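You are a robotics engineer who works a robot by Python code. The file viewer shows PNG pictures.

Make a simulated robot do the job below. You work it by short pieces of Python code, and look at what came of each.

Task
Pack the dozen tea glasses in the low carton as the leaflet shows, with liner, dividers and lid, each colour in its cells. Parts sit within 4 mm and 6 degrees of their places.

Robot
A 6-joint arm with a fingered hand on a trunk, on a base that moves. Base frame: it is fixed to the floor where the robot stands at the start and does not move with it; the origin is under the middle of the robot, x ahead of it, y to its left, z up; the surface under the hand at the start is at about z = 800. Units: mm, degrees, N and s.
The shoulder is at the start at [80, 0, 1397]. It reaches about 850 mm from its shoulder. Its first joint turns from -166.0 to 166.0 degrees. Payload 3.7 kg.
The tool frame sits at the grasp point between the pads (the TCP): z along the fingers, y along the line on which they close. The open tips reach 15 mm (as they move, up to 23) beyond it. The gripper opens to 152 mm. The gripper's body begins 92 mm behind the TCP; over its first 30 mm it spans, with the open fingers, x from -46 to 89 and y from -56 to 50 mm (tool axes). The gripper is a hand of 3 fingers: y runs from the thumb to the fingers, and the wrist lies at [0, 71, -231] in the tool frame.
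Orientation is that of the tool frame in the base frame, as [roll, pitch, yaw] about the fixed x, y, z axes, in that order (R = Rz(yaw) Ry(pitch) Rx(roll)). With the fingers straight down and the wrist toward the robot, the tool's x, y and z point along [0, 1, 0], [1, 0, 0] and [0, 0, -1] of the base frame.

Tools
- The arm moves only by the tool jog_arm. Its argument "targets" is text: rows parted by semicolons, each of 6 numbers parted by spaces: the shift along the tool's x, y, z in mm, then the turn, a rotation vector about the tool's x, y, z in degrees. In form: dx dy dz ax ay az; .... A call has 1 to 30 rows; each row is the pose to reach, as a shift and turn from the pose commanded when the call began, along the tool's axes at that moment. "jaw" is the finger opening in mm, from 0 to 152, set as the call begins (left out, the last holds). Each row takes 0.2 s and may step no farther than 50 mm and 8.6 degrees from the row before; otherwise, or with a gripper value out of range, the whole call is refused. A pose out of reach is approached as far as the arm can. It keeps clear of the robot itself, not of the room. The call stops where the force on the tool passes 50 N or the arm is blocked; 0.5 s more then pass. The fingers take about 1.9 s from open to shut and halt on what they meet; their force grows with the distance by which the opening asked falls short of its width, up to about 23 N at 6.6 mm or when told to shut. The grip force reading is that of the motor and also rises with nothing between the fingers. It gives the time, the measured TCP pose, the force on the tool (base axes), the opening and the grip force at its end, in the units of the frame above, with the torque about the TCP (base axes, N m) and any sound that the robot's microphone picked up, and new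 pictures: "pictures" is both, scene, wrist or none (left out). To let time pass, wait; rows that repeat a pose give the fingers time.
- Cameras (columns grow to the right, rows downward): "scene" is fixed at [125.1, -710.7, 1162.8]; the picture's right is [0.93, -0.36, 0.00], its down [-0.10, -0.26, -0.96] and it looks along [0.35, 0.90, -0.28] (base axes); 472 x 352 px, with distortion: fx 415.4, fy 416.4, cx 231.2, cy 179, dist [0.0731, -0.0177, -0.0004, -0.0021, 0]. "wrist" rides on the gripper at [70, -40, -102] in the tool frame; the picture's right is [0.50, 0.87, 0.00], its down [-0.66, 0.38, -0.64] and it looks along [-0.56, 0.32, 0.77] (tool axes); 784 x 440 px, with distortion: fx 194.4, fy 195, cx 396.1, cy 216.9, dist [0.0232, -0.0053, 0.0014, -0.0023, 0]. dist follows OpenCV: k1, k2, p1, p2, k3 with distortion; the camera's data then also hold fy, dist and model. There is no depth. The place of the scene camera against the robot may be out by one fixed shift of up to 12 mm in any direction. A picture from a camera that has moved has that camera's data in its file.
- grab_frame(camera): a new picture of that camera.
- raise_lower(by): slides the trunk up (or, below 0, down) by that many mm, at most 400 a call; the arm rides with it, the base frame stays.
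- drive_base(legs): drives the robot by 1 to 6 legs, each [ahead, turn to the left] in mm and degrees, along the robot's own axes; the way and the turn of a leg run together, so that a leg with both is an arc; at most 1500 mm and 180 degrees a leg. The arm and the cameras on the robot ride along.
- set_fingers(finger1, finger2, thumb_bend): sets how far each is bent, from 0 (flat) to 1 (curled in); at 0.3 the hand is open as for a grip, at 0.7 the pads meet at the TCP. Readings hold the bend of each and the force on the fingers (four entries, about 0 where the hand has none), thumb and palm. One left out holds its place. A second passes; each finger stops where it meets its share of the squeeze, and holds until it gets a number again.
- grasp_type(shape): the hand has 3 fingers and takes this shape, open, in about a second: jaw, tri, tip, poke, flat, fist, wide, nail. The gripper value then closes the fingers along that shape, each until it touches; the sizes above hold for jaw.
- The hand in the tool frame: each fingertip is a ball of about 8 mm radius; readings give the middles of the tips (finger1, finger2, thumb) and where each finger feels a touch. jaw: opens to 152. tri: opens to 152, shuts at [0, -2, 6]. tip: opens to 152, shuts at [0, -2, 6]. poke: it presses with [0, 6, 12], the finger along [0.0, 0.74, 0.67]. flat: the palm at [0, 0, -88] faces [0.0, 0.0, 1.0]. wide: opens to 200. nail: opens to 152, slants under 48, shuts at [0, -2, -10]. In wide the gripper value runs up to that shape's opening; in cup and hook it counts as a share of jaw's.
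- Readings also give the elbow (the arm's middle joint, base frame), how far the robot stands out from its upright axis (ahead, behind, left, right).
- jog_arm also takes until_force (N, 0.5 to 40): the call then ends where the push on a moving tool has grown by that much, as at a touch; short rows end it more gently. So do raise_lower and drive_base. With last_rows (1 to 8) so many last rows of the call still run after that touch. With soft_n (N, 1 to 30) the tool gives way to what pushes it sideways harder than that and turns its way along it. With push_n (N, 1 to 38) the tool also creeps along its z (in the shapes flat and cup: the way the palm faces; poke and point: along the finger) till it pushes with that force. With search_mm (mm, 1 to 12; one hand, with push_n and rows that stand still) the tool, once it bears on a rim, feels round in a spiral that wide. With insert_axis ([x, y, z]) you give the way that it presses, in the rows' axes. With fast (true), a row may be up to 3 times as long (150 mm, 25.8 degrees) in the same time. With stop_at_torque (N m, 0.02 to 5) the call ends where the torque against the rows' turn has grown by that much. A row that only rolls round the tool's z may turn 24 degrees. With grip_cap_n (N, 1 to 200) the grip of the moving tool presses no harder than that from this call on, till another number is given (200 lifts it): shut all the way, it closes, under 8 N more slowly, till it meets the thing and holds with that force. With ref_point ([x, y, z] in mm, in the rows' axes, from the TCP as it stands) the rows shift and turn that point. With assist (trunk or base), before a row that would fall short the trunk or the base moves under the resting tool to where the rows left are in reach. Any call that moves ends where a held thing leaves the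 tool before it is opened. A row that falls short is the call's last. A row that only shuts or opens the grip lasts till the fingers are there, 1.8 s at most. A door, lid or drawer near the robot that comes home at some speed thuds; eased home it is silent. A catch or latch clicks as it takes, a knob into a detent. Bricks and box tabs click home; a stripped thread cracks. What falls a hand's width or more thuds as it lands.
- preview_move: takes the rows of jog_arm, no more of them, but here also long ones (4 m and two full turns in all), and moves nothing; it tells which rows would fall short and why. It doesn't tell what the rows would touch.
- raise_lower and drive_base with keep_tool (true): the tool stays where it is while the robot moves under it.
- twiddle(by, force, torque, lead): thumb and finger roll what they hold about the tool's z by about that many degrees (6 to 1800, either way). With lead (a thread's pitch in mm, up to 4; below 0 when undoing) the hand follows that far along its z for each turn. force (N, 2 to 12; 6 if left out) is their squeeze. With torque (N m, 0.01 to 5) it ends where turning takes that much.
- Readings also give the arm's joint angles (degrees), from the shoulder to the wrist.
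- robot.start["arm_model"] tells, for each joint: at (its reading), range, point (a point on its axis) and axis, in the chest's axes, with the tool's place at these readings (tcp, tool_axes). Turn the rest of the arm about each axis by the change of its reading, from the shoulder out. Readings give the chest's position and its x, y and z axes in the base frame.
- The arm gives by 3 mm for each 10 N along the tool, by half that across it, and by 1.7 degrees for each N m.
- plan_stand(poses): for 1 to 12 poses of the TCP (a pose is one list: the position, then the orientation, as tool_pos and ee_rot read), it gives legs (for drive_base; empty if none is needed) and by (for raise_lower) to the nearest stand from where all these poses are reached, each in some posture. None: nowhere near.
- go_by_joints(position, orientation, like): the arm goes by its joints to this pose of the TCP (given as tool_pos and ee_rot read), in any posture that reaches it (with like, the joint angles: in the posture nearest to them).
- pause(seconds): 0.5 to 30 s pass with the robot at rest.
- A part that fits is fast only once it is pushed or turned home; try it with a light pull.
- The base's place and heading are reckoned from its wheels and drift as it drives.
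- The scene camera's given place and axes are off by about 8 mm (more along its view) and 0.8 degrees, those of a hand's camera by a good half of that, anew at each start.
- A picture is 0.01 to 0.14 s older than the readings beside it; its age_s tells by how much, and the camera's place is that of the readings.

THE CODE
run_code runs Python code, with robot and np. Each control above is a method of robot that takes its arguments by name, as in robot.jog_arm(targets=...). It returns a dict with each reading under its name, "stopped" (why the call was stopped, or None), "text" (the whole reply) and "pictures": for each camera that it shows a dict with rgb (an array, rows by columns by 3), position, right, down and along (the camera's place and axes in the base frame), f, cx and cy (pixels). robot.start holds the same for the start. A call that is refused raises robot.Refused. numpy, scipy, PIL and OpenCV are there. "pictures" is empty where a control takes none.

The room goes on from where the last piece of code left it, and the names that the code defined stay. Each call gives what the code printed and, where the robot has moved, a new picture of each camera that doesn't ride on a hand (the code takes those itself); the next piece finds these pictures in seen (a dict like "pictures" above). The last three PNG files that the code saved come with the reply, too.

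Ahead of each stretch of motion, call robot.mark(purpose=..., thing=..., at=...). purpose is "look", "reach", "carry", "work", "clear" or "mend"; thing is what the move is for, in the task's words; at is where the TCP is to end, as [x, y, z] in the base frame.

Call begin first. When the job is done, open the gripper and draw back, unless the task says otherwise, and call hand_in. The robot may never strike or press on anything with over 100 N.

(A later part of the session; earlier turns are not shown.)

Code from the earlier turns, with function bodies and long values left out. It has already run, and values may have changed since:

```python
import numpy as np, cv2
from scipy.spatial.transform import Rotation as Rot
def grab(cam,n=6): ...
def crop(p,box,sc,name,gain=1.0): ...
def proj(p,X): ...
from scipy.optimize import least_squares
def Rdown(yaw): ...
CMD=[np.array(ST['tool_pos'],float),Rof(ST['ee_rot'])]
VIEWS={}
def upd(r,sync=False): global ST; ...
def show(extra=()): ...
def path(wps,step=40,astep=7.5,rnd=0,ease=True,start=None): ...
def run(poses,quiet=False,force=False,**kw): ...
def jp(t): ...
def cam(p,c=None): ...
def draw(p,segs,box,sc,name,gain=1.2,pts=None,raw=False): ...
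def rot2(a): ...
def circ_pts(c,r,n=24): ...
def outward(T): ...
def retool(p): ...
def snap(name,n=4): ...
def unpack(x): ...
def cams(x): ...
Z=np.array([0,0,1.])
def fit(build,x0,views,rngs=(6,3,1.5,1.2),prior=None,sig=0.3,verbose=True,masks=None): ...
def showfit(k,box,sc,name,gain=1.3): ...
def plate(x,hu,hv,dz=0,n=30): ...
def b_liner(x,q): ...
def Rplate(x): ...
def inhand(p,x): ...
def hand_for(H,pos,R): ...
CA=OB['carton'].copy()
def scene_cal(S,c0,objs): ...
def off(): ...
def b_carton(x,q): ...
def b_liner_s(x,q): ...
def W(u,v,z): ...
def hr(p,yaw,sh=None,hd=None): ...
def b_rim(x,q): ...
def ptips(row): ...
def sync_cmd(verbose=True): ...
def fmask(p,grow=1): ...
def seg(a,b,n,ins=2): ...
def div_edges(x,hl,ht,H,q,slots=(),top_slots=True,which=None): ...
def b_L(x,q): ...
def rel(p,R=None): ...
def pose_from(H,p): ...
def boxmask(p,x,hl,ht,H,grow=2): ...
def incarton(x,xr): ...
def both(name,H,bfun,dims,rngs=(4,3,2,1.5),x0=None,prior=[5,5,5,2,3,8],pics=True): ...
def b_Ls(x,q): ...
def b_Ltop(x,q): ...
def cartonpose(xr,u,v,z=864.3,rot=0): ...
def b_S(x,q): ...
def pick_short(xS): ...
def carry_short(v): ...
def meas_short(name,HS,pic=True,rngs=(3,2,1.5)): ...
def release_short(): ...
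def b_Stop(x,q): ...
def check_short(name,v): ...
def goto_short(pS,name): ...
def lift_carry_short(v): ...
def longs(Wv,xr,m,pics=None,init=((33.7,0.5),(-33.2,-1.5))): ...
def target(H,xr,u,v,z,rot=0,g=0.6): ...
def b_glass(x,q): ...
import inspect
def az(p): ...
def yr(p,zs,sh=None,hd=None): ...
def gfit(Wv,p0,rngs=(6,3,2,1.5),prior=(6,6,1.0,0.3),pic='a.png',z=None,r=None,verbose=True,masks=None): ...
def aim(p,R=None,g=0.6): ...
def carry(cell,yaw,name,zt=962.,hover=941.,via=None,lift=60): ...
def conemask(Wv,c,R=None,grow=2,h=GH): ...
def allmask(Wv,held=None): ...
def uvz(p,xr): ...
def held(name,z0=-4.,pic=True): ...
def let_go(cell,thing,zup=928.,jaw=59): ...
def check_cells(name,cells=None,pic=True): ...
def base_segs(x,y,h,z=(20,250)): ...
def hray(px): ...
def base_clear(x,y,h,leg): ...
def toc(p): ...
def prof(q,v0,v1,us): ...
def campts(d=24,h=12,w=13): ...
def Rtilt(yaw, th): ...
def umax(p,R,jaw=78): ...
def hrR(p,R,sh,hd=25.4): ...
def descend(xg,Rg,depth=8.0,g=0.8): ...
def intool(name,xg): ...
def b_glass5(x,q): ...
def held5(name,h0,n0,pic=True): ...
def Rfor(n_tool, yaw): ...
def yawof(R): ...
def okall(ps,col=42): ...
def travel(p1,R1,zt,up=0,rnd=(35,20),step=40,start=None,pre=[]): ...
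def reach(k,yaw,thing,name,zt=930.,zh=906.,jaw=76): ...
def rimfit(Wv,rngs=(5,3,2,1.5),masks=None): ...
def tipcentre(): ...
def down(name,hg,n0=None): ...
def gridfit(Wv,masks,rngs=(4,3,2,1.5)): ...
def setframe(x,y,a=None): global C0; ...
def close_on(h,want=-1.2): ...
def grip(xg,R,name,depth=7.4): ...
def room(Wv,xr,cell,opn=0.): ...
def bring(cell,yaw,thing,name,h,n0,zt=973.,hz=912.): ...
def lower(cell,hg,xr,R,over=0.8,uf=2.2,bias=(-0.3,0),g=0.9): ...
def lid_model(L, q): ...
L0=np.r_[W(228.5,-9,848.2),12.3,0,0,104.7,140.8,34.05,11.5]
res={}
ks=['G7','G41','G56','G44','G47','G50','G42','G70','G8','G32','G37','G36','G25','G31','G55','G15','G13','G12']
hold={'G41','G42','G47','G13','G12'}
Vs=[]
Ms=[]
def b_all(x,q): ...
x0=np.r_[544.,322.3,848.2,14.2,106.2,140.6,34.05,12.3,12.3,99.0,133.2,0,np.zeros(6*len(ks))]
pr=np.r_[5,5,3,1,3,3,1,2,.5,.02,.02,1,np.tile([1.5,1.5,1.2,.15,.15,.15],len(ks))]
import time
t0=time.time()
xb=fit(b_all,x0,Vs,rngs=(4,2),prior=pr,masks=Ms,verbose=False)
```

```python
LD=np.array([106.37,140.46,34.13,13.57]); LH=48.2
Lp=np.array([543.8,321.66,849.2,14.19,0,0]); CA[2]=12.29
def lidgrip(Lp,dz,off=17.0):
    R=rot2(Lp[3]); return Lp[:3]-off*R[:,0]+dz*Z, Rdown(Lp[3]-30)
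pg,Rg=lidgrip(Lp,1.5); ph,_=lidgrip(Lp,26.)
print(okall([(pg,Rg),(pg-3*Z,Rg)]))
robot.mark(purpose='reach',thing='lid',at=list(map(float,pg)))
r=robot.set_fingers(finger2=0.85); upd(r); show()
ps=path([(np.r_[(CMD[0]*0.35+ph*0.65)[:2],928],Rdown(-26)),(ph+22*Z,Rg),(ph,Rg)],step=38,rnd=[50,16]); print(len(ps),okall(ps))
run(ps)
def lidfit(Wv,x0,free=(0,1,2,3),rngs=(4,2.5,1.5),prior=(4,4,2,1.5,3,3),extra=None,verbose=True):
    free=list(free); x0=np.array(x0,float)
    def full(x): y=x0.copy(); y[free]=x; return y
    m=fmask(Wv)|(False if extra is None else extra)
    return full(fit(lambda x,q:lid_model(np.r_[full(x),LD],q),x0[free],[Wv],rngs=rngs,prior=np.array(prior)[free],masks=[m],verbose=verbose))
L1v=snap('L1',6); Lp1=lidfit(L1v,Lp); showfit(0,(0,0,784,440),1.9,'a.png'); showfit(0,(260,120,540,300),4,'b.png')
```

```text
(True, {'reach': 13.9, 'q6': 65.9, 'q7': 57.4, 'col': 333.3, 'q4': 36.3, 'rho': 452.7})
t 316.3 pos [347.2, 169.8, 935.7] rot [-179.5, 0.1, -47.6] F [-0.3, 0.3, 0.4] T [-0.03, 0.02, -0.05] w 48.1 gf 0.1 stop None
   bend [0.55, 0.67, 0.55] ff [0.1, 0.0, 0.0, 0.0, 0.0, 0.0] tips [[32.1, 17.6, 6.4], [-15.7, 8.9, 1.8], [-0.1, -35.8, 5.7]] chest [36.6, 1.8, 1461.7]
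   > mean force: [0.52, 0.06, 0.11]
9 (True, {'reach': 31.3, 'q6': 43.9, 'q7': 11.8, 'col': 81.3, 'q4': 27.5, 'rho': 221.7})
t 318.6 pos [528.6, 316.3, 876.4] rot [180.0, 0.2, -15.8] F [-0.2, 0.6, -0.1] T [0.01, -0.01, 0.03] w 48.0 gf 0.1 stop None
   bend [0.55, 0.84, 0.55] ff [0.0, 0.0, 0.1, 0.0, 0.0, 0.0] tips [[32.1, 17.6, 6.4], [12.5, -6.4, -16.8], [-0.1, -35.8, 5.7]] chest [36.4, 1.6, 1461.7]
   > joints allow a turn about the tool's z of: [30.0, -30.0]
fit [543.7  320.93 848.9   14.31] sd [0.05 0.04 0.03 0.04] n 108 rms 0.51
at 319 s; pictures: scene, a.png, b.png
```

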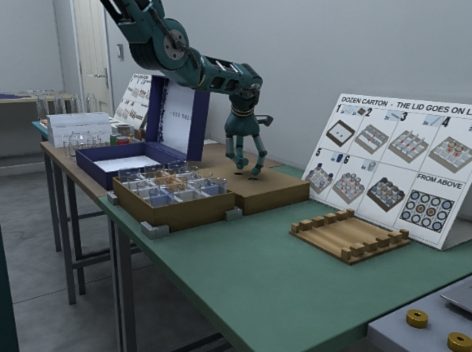

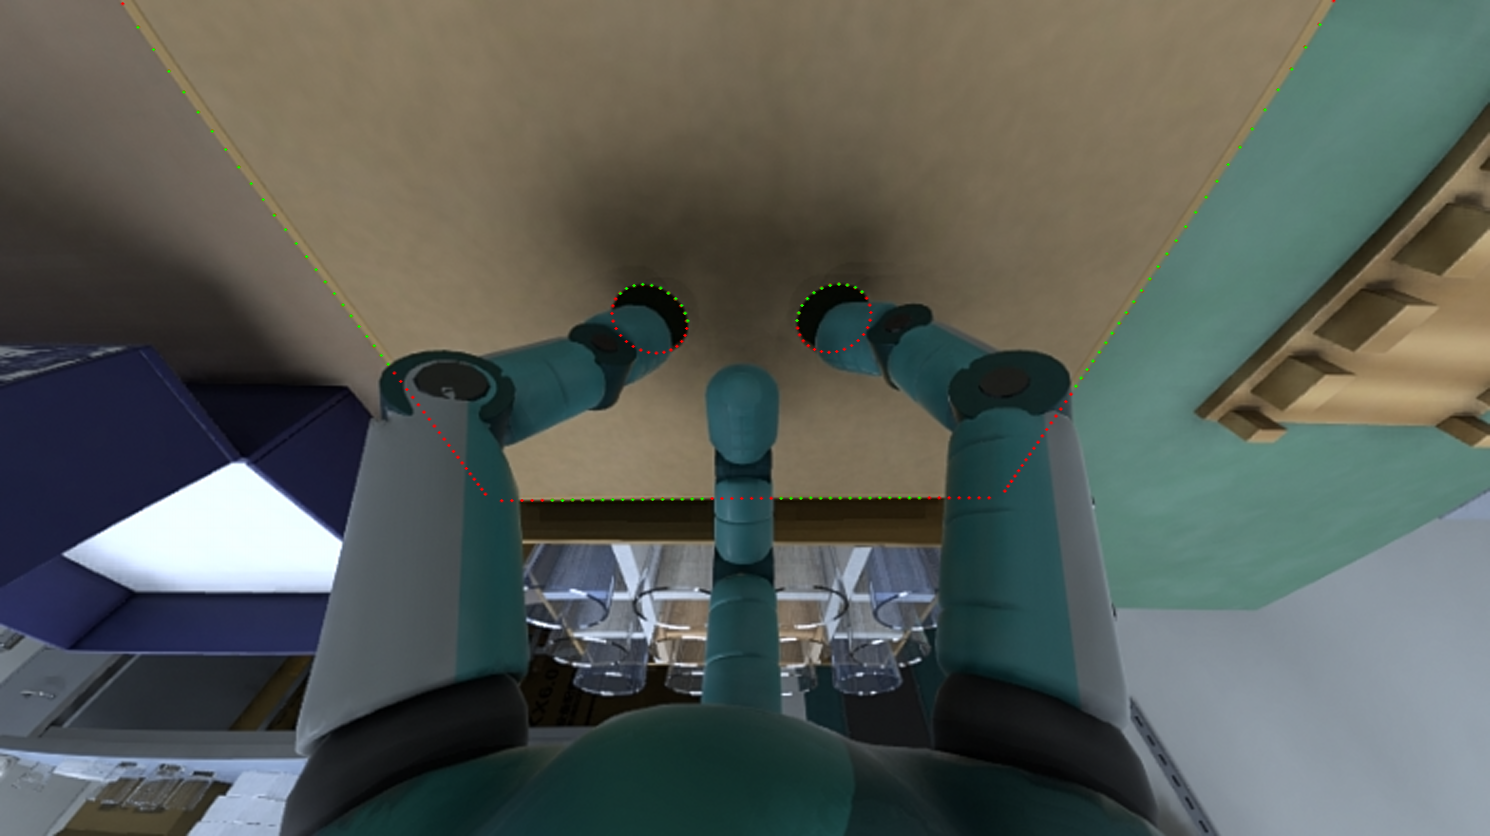

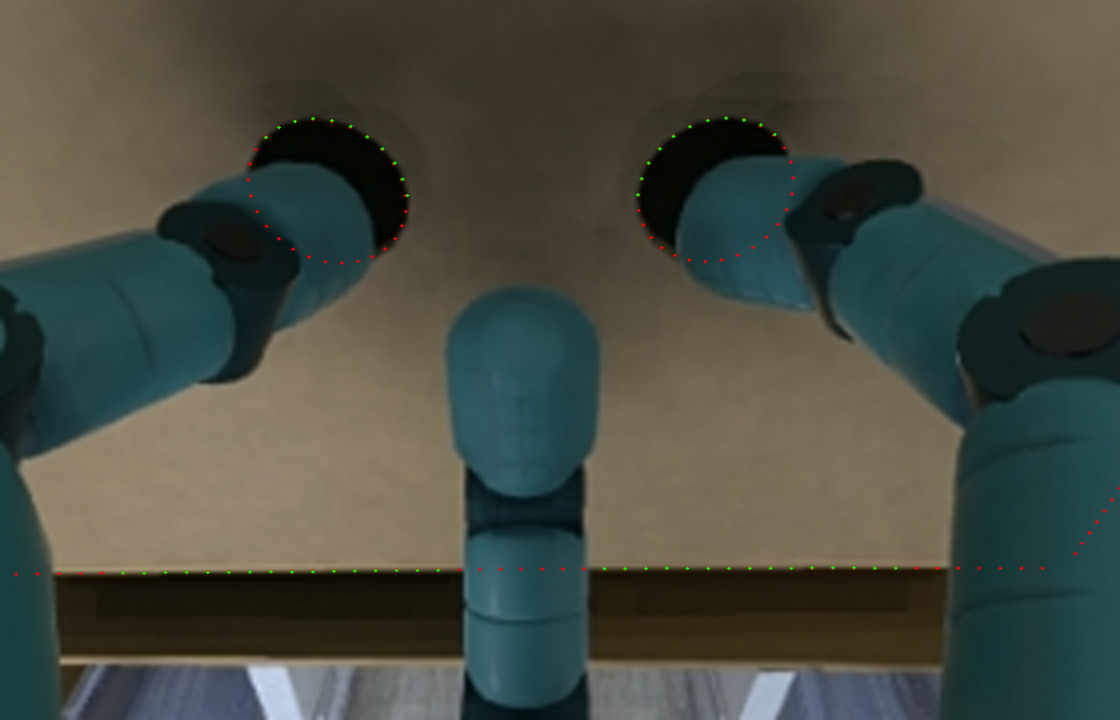

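```python
pg,Rg=lidgrip(Lp1,1.3,off=17.3); pc,Rc_=aim(pg,Rg,g=0.85); p0=CMD[0].copy()
zs=np.linspace(p0[2],pc[2],7)[1:]
run([(np.r_[p0[:2]+(pc[:2]-p0[:2])*min(1,(i+1)/2),z],Rc_) for i,z in enumerate(zs)],until_force=2.2)
def tips_in_lid(Wv,L):
    R=Rplate(L); return np.round([R.T@(Wv['tp']+Wv['tR']@t-L[:3]) for t in Wv['tips']],1), np.round(R.T@(Wv['tp']-L[:3]),1)
L2v=snap('L2',6); Lp2=lidfit(L2v,Lp1); print(*tips_in_lid(L2v,Lp2)); showfit(0,(260,120,540,300),4,'b.png')
```

```text
t 320.3 pos [527.3, 316.1, 850.4] rot [179.9, 0.2, -15.8] F [0.2, 0.0, 0.0] T [0.01, -0.04, -0.04] w 47.9 gf 0.1 stop None
   bend [0.55, 0.85, 0.55] ff [0.2, 0.1, 0.0, 0.0, 0.1, 0.0] tips [[32.1, 17.6, 6.4], [13.2, -7.0, -18.3], [-0.1, -35.8, 5.7]] chest [36.6, 1.9, 1461.7]
   > joints allow a turn about the tool's z of: [30.0, -20.0]
fit [544.27 320.02 848.81  14.27] sd [0.11 0.04 0.02 0.04] n 93 rms 0.38
[[  1.5 -30.9  -4.9]
 [ -2.4  -0.2  19.8]
 [  0.4  31.4  -4.2]] [-17.4   0.4   1.6]
at 320 s; pictures: scene, b.png
```

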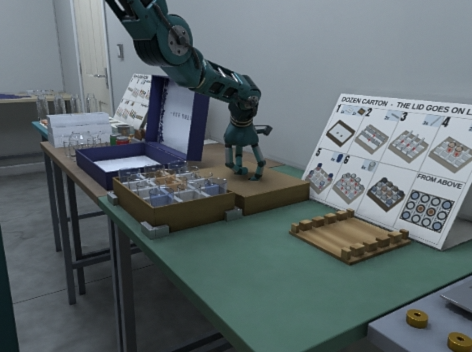

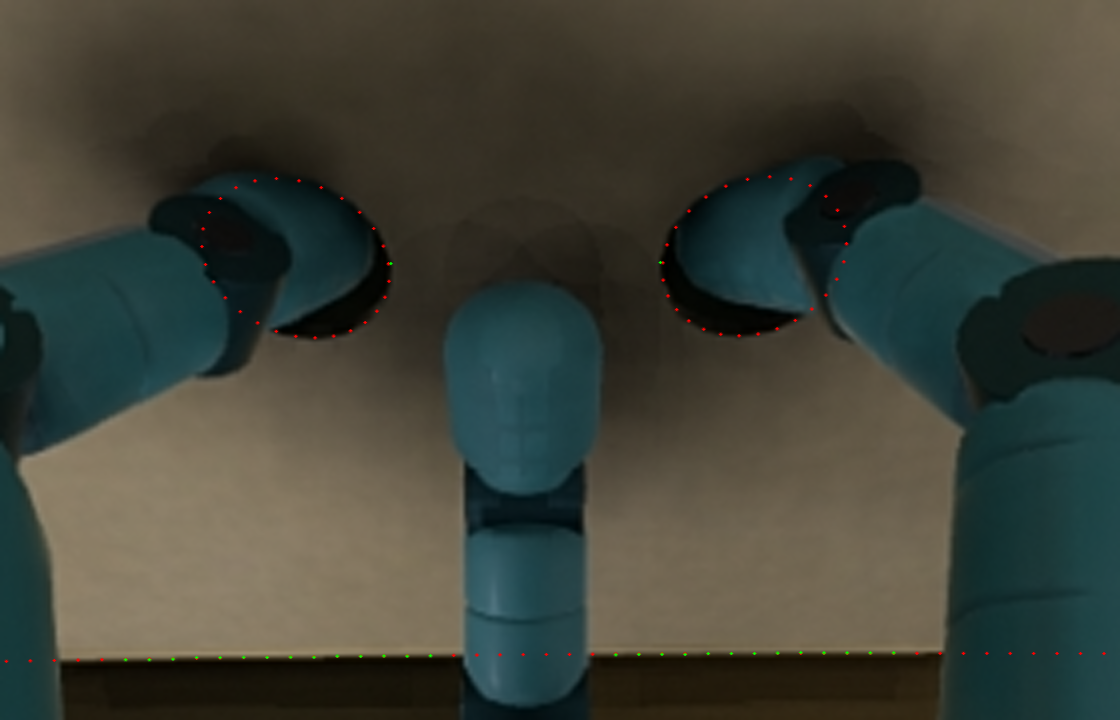

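```python
r=robot.set_fingers(finger1=0.6,thumb_bend=0.6); upd(r); show()
L3v=snap('L3',6); Lp3=lidfit(L3v,Lp2,free=range(6),rngs=(7,4,2.5,1.5)); print(*tips_in_lid(L3v,Lp3)); showfit(0,(260,120,540,300),4,'b.png')
```

```text
t 321.6 pos [527.5, 316.4, 850.0] rot [179.9, 0.2, -15.9] F [0.7, -0.3, 0.0] T [-0.06, -0.02, -0.07] w 35.5 gf 4.5 stop None
   bend [0.57, 0.85, 0.61] ff [5.4, 0.1, 0.1, 0.1, 3.7, 0.0] tips [[28.1, 15.7, 7.1], [13.2, -7.0, -18.3], [0.6, -26.2, 6.6]] chest [36.8, 2.0, 1461.7]
   > mean force: [0.56, 0.21, 0.15]
   > touch: [[29.7, 12.1, 1.9], -, [1.3, -20.6, 2.7]]
fit [543.18 316.29 851.24  14.47   0.16  -1.18] sd [0.18 0.22 0.03 0.05 0.07 0.03] n 96 rms 0.31
[[  1.  -23.8  -8.4]
 [  0.2   3.4  17. ]
 [ -1.6  26.3  -7.9]] [-15.2   4.   -0.9]
at 322 s; pictures: scene, b.png
```

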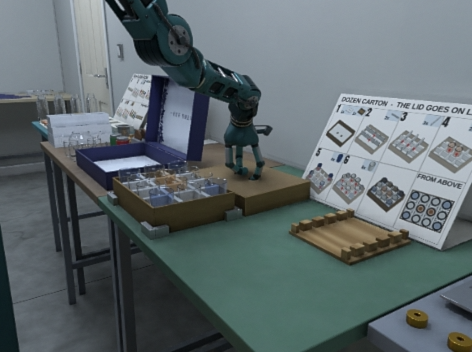

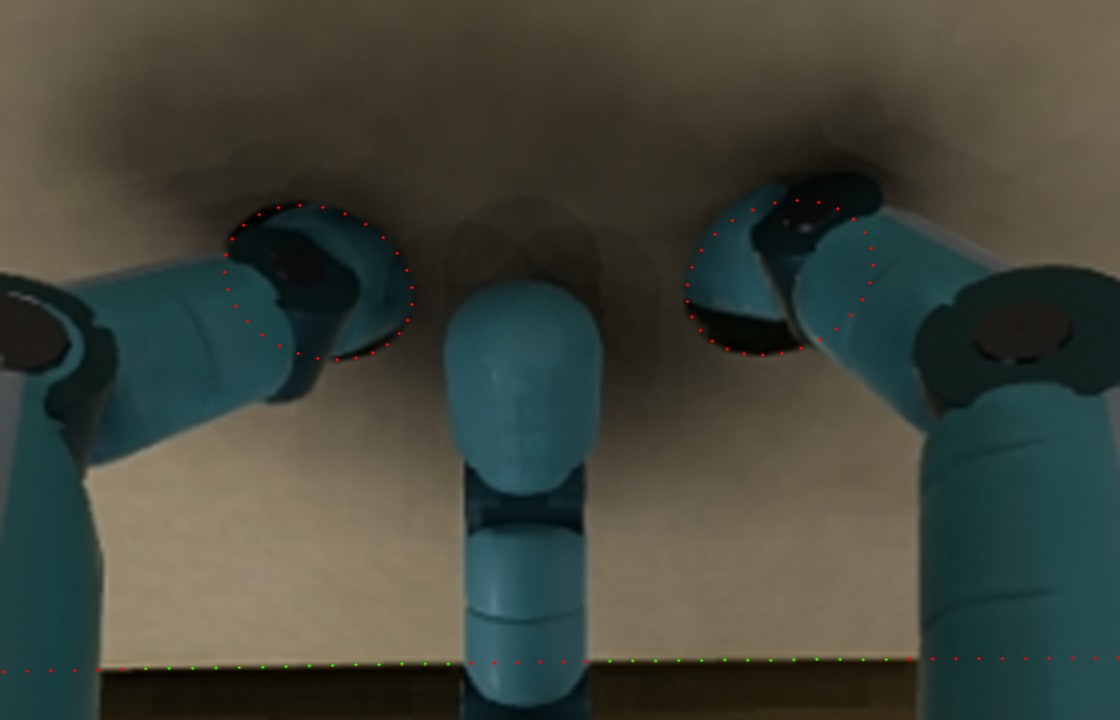

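```python
HL=inhand(L3v,Lp3)
pf,Rf=hand_for(HL,W(0,0,889.7),rot2(CA[2]))
robot.mark(purpose='carry',thing='lid',at=list(map(float,pf)))
p0=CMD[0].copy()
ps=[(p0+dz*Z,CMD[1]) for dz in (3,9,19,34,54,76,94,103,106)]; print(okall(ps))
run(ps)
L4v=snap('L4',6); Lp4=lidfit(L4v,pose_from(HL,L4v),free=range(6),rngs=(7,4,2.5,1.5)); print(*tips_in_lid(L4v,Lp4)); showfit(0,(0,0,784,440),1.9,'a.png'); showfit(0,(260,120,540,300),4,'b.png')
```

```text
(True, {'reach': 18.1, 'q6': 42.7, 'q7': 40.1, 'col': 306.7, 'q4': 39.8, 'rho': 451.0})
t 324.2 pos [525.8, 317.1, 955.0] rot [180.0, 0.1, -15.8] F [0.1, 0.2, -0.4] T [0.01, 0.0, -0.01] w 26.9 gf 5.1 stop stopped in row 9: the held thing left the tool; the commanded pose is now the measured one
   bend [0.6, 0.85, 0.62] ff [1.0, 1.8, 0.0, 0.0, 7.8, 0.0] tips [[24.4, 13.9, 5.6], [12.8, -7.6, -19.3], [0.1, -20.1, 3.3]] chest [36.7, 1.9, 1461.7]
   > touch: [[33.2, 12.6, -2.0], [-7.5, 2.8, -10.1], [2.1, -24.2, -8.3]]
   > joints allow a turn about the tool's z of: [30.0, -80.0]
   > stopped in row 9: the held thing left the tool; the commanded pose is now the measured one
fit [539.96 314.35 957.97  15.36   1.48   2.96] sd [3.63 3.38 1.79 1.37 1.02 1.36] n 13 rms 1.42
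[[  1.2 -18.3  -8.1]
 [  1.1   6.7  16.2]
 [ -2.1  23.4  -7. ]] [-12.7   6.3  -3.8]
at 324 s; pictures: scene, a.png, b.png
```

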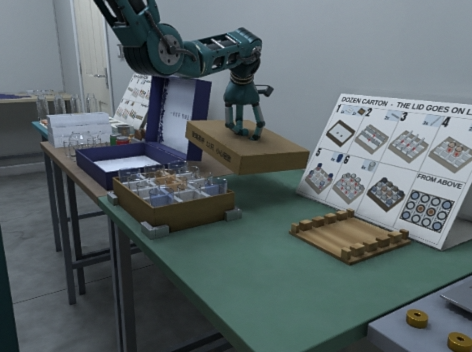

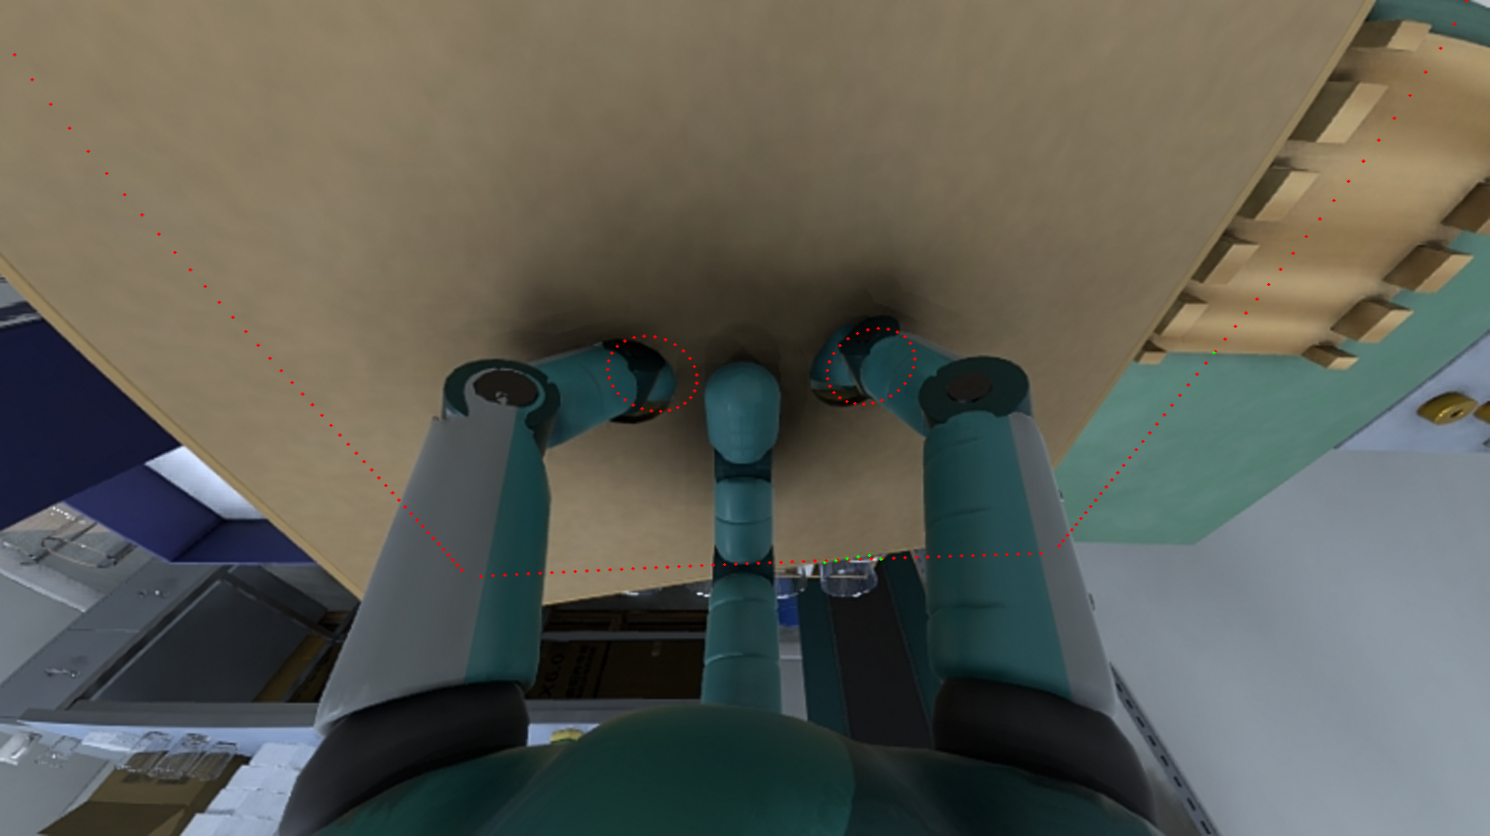

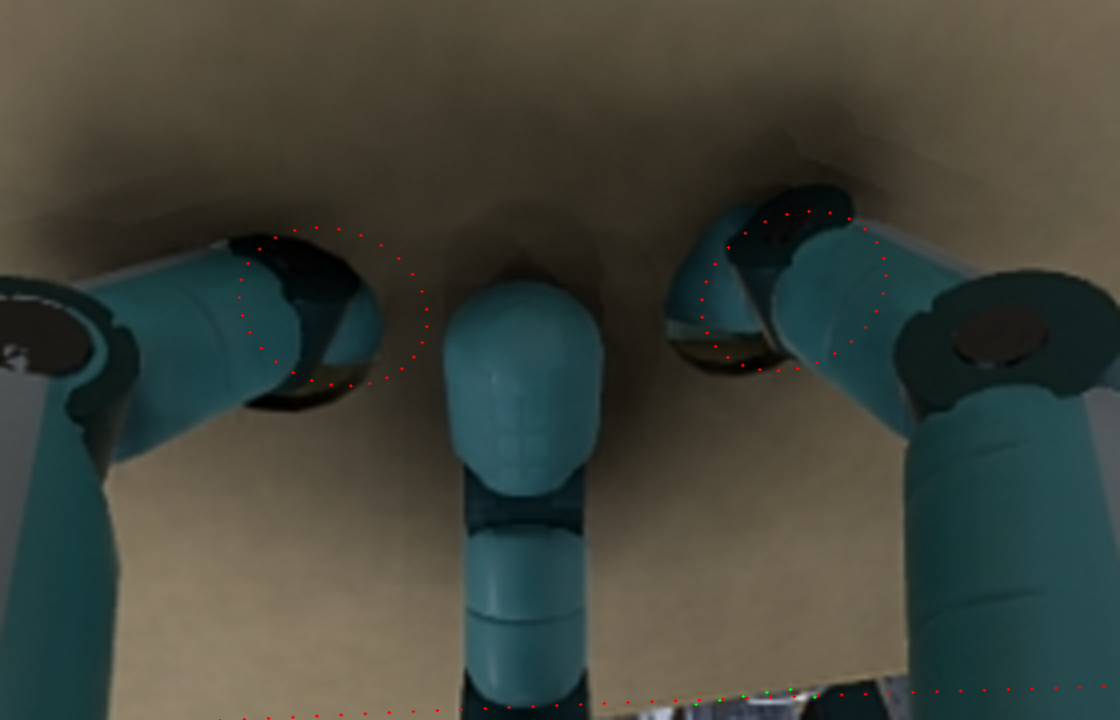

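```python
L4v=snap('L4',6); q=cam(L4v)
def linefit(q,obs,x0,hobs=()):
    # obs: list of (side,(px,py)); sides: 0 right,1 far,2 left,3 near
    def f(x):
        X,T,s=plate(x,LD[0],LD[1],n=300); uv=proj(q,X); r=[]
        for sd,p in obs:
            P=uv[s==sd]; d=np.linalg.norm(P-p,axis=1); i=min(max(d.argmin(),1),len(P)-2); t=P[i+1]-P[i-1]; t/=np.linalg.norm(t); r.append(t[0]*(p-P[i])[1]-t[1]*(p-P[i])[0])
        for sg,p in hobs:
            P=proj(q,circ_pts([0,sg*LD[2],0],LD[3],200)[0]@Rplate(x).T+x[:3]); d=np.linalg.norm(P-p,axis=1); i=d.argmin(); t=P[(i+1)%200]-P[i-1]; t/=np.linalg.norm(t); r.append(t[0]*(p-P[i])[1]-t[1]*(p-P[i])[0])
        return np.r_[r,(x-x0)/30]
    return least_squares(f,x0,diff_step=1e-4,x_scale=1.0).x
A=lambda x,y:np.array([x,y])/1.9; B=lambda x,y:np.array([260+x/4,120+y/4])
x0=np.r_[Lp4[:3],16,6,0.]
Lm=linefit(q,[(2,A(0,272)),(2,A(200,445)),(2,A(358,598)),(0,A(1375,0)),(0,A(1200,275)),(0,A(1058,470)),(3,A(545,606)),(3,A(700,583)),(3,A(920,548))],x0,[(1,B(384,325)),(1,B(300,411)),(1,B(350,390)),(-1,B(665,315)),(-1,B(735,375)),(-1,B(700,235))]); print(Lm)
Lp4=lidfit(L4v,Lm,free=range(6),rngs=(4,2.5,1.5)); print(*tips_in_lid(L4v,Lp4)); showfit(0,(0,0,784,440),1.9,'a.png'); showfit(0,(260,120,540,300),4,'b.png')
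S=grab('scene',8)
def lid_segs(L):
    R=Rplate(L); X0,_,_=plate(L,LD[0],LD[1],n=40); X1,_,_=plate(L,LD[0],LD[1],dz=-LH,n=40); return [X0,X1]
draw(S,lid_segs(Lp4),(160,95,330,200),8,'c.png',1.3)
```

```text
[540.77 319.86 963.69  13.06   8.98   3.93]
fit [540.78 319.97 963.45  12.22   9.38   3.76] sd [0.19 0.25 0.04 0.05 0.07 0.03] n 87 rms 0.54
[[  0.5 -25.3 -10.1]
 [ -1.    2.8  10.5]
 [ -4.8  15.9 -14.9]] [-14.7  -1.1  -9.4]
at 324 s; pictures: a.png, b.png, c.png
```

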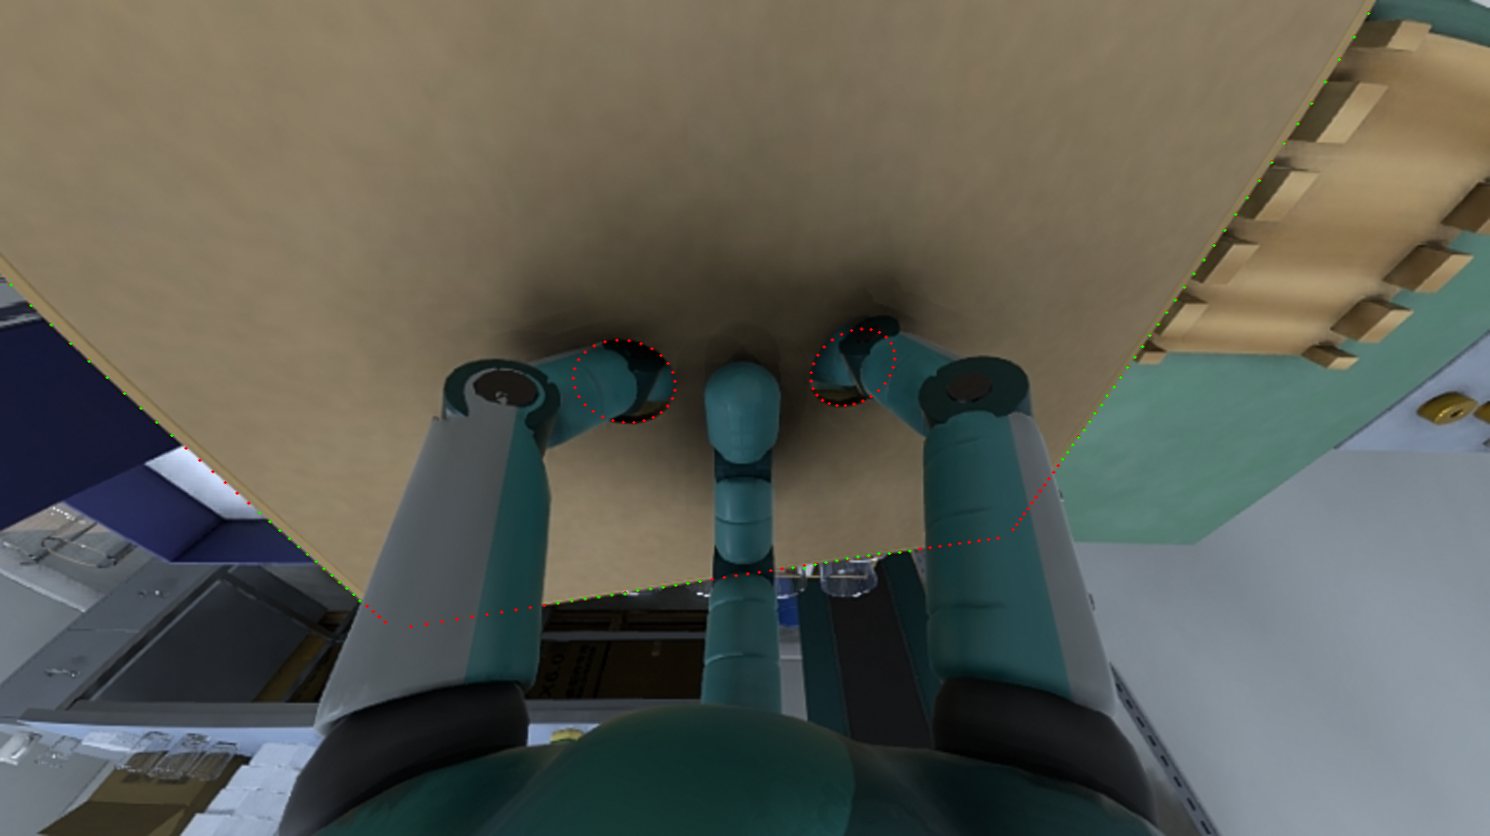

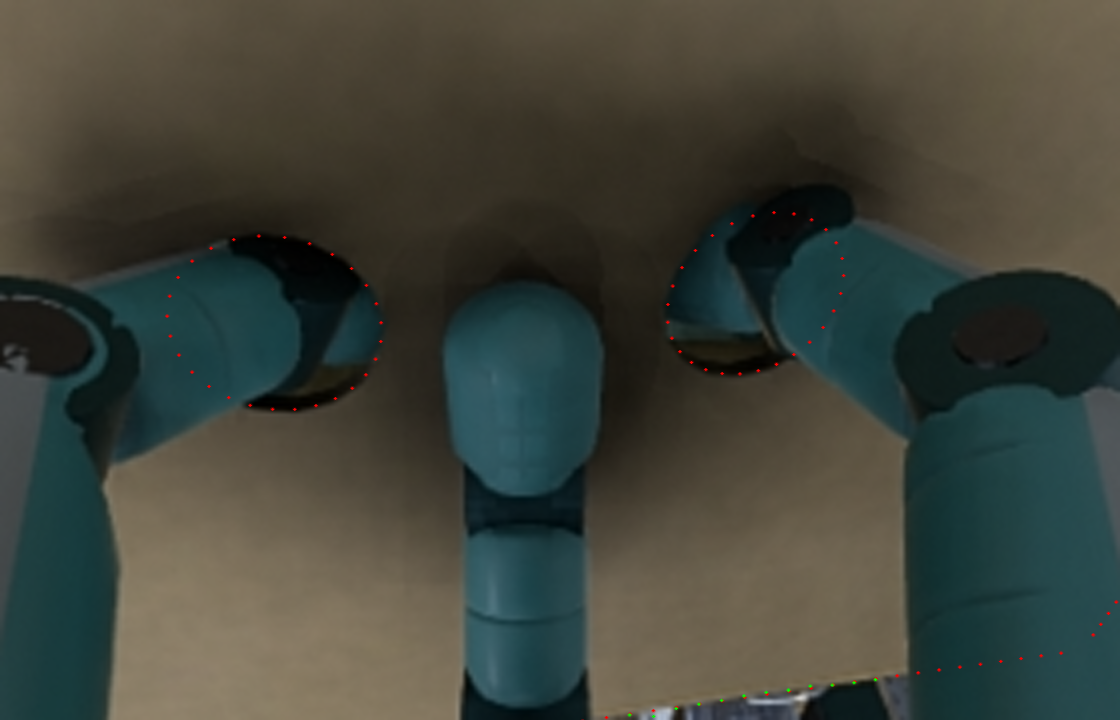

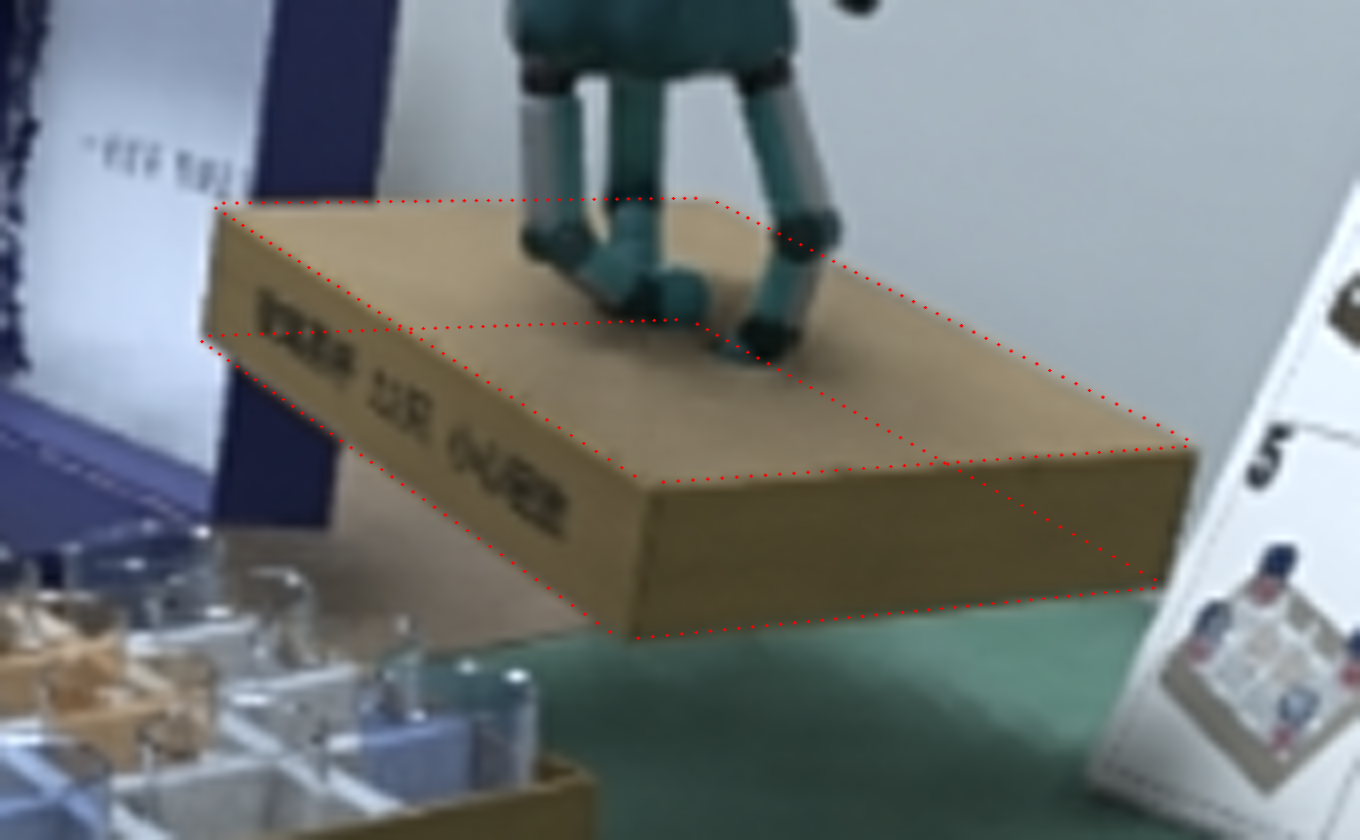

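```python
robot.mark(purpose='mend',thing='lid',at=list(map(float,CMD[0])))
r=robot.set_fingers(thumb_bend=0.58); upd(r); show()
def lidfit2(name,x0,pic=True):
    Wv=snap(name,6); best=None
    for dv in ((0,0,0),(-3,0,-2),(-6,0,-4),(-3,4,-2),(-6,5,-4),(0,4,0),(-9,0,-6),(-6,-4,-4),(3,0,0)):
        y=np.array(x0,float); y[4]+=dv[0]; y[5]+=dv[1]; y[2]+=dv[2]
        try: x=lidfit(Wv,y,free=range(6),rngs=(14,10,6,3,1.5),prior=(8,8,8,5,8,8),verbose=False)
        except Exception as e: continue
        n=sum(len(d[1]) for d in fit.last[3][0])
        if best is None or n>best[0]: best=(n,x)
        if n>85: break
    x=lidfit(Wv,best[1],free=range(6),rngs=(3,2,1.5),prior=(8,8,8,5,8,8)); print(*tips_in_lid(Wv,x))
    if pic: showfit(0,(0,0,784,440),1.9,'a.png'); showfit(0,(260,120,540,300),4,'b.png')
    return Wv,x
L5v,Lp5=lidfit2('L5',Lp4)
```

```text
t 325.5 pos [525.8, 317.2, 954.9] rot [180.0, 0.1, -15.8] F [-0.2, -0.4, -2.2] T [0.03, 0.02, 0.01] w 34.7 gf 1.0 stop None
   bend [0.6, 0.85, 0.57] ff [0.0, 0.1, 0.0, 0.1, 2.0, 0.0] tips [[24.4, 13.9, 5.6], [13.1, -7.0, -17.6], [0.7, -30.2, 4.3]] chest [36.7, 1.9, 1461.7]
   > mean force: [-0.19, -0.1, -0.69]
   > touch: [-, -, [3.2, -32.6, -7.8]]
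fit [536.73 312.5  964.58   6.56  13.75   4.54] sd [0.4  0.36 0.06 0.08 0.11 0.05] n 66 rms 0.72
[[  8.  -19.3 -10.4]
 [  3.9   9.1   6.2]
 [  3.2  29.3 -21.4]] [ -9.5   3.4 -11.6]
at 326 s; pictures: scene, a.png, b.png
```

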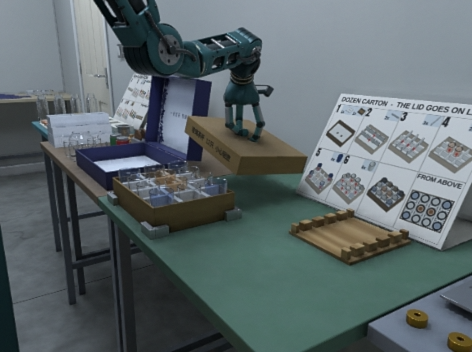

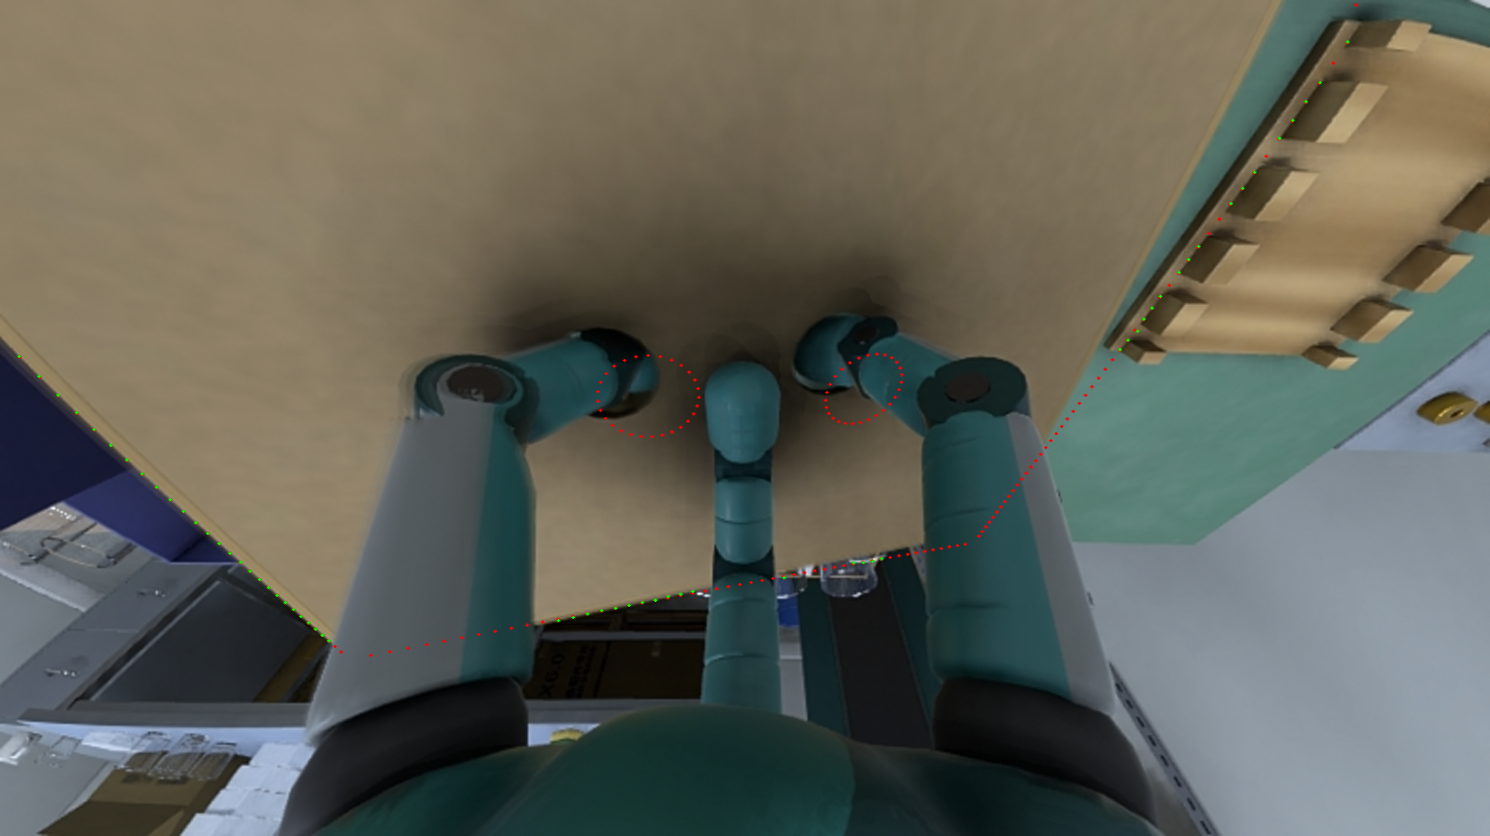

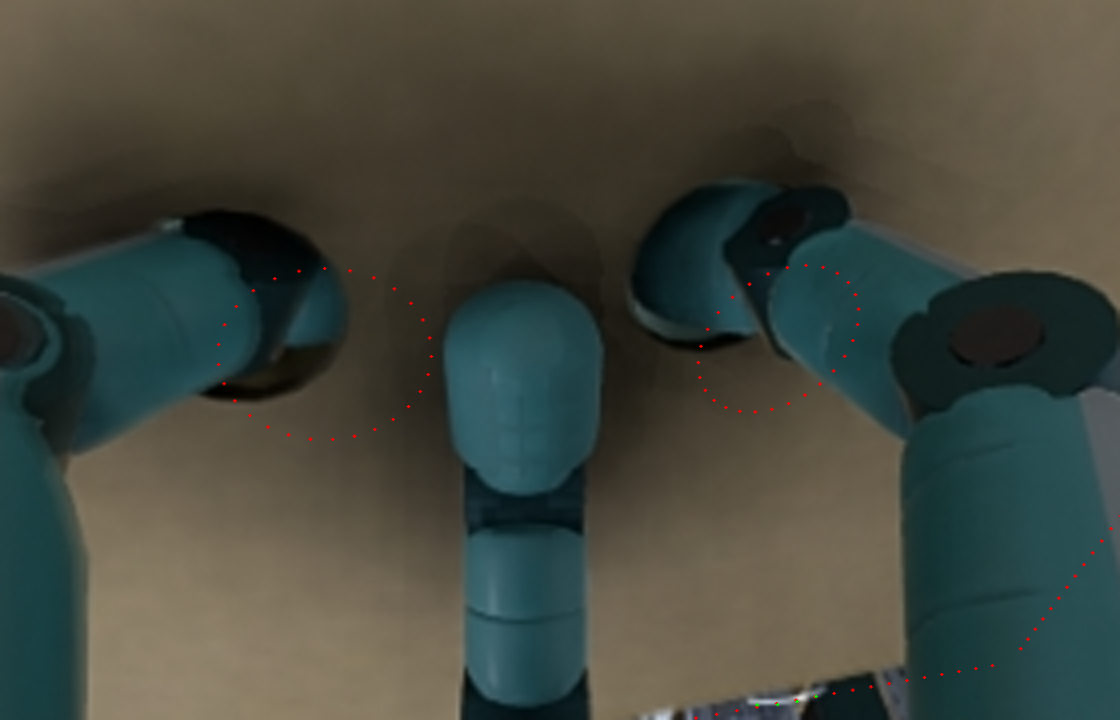

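```python
r=robot.pause(seconds=0.5); upd(r); show()
L5v=snap('L5',6); crop(L5v,(0,0,784,440),1.9,'a.png',1.3); crop(L5v,(260,120,540,300),4,'b.png',1.6)
S=grab('scene',8); crop(S,(160,95,330,200),8,'c.png',1.3)
```

```text
t 326.3 pos [525.8, 317.2, 954.9] rot [180.0, 0.1, -15.8] F [-1.0, 0.3, 0.1] T [-0.01, -0.03, -0.01] w 35.4 gf 1.1 stop None
   bend [0.6, 0.85, 0.57] ff [0.1, 0.1, 0.0, 0.1, 2.1, 0.1] tips [[24.4, 13.9, 5.6], [13.1, -7.0, -17.6], [-0.3, -31.0, 3.7]] chest [36.7, 1.9, 1461.7]
   > mean force: [-0.1, 0.14, -0.49]
   > touch: [-, -, [2.6, -33.1, -7.5]]
at 327 s; pictures: scene, a.png, b.png, c.png
```

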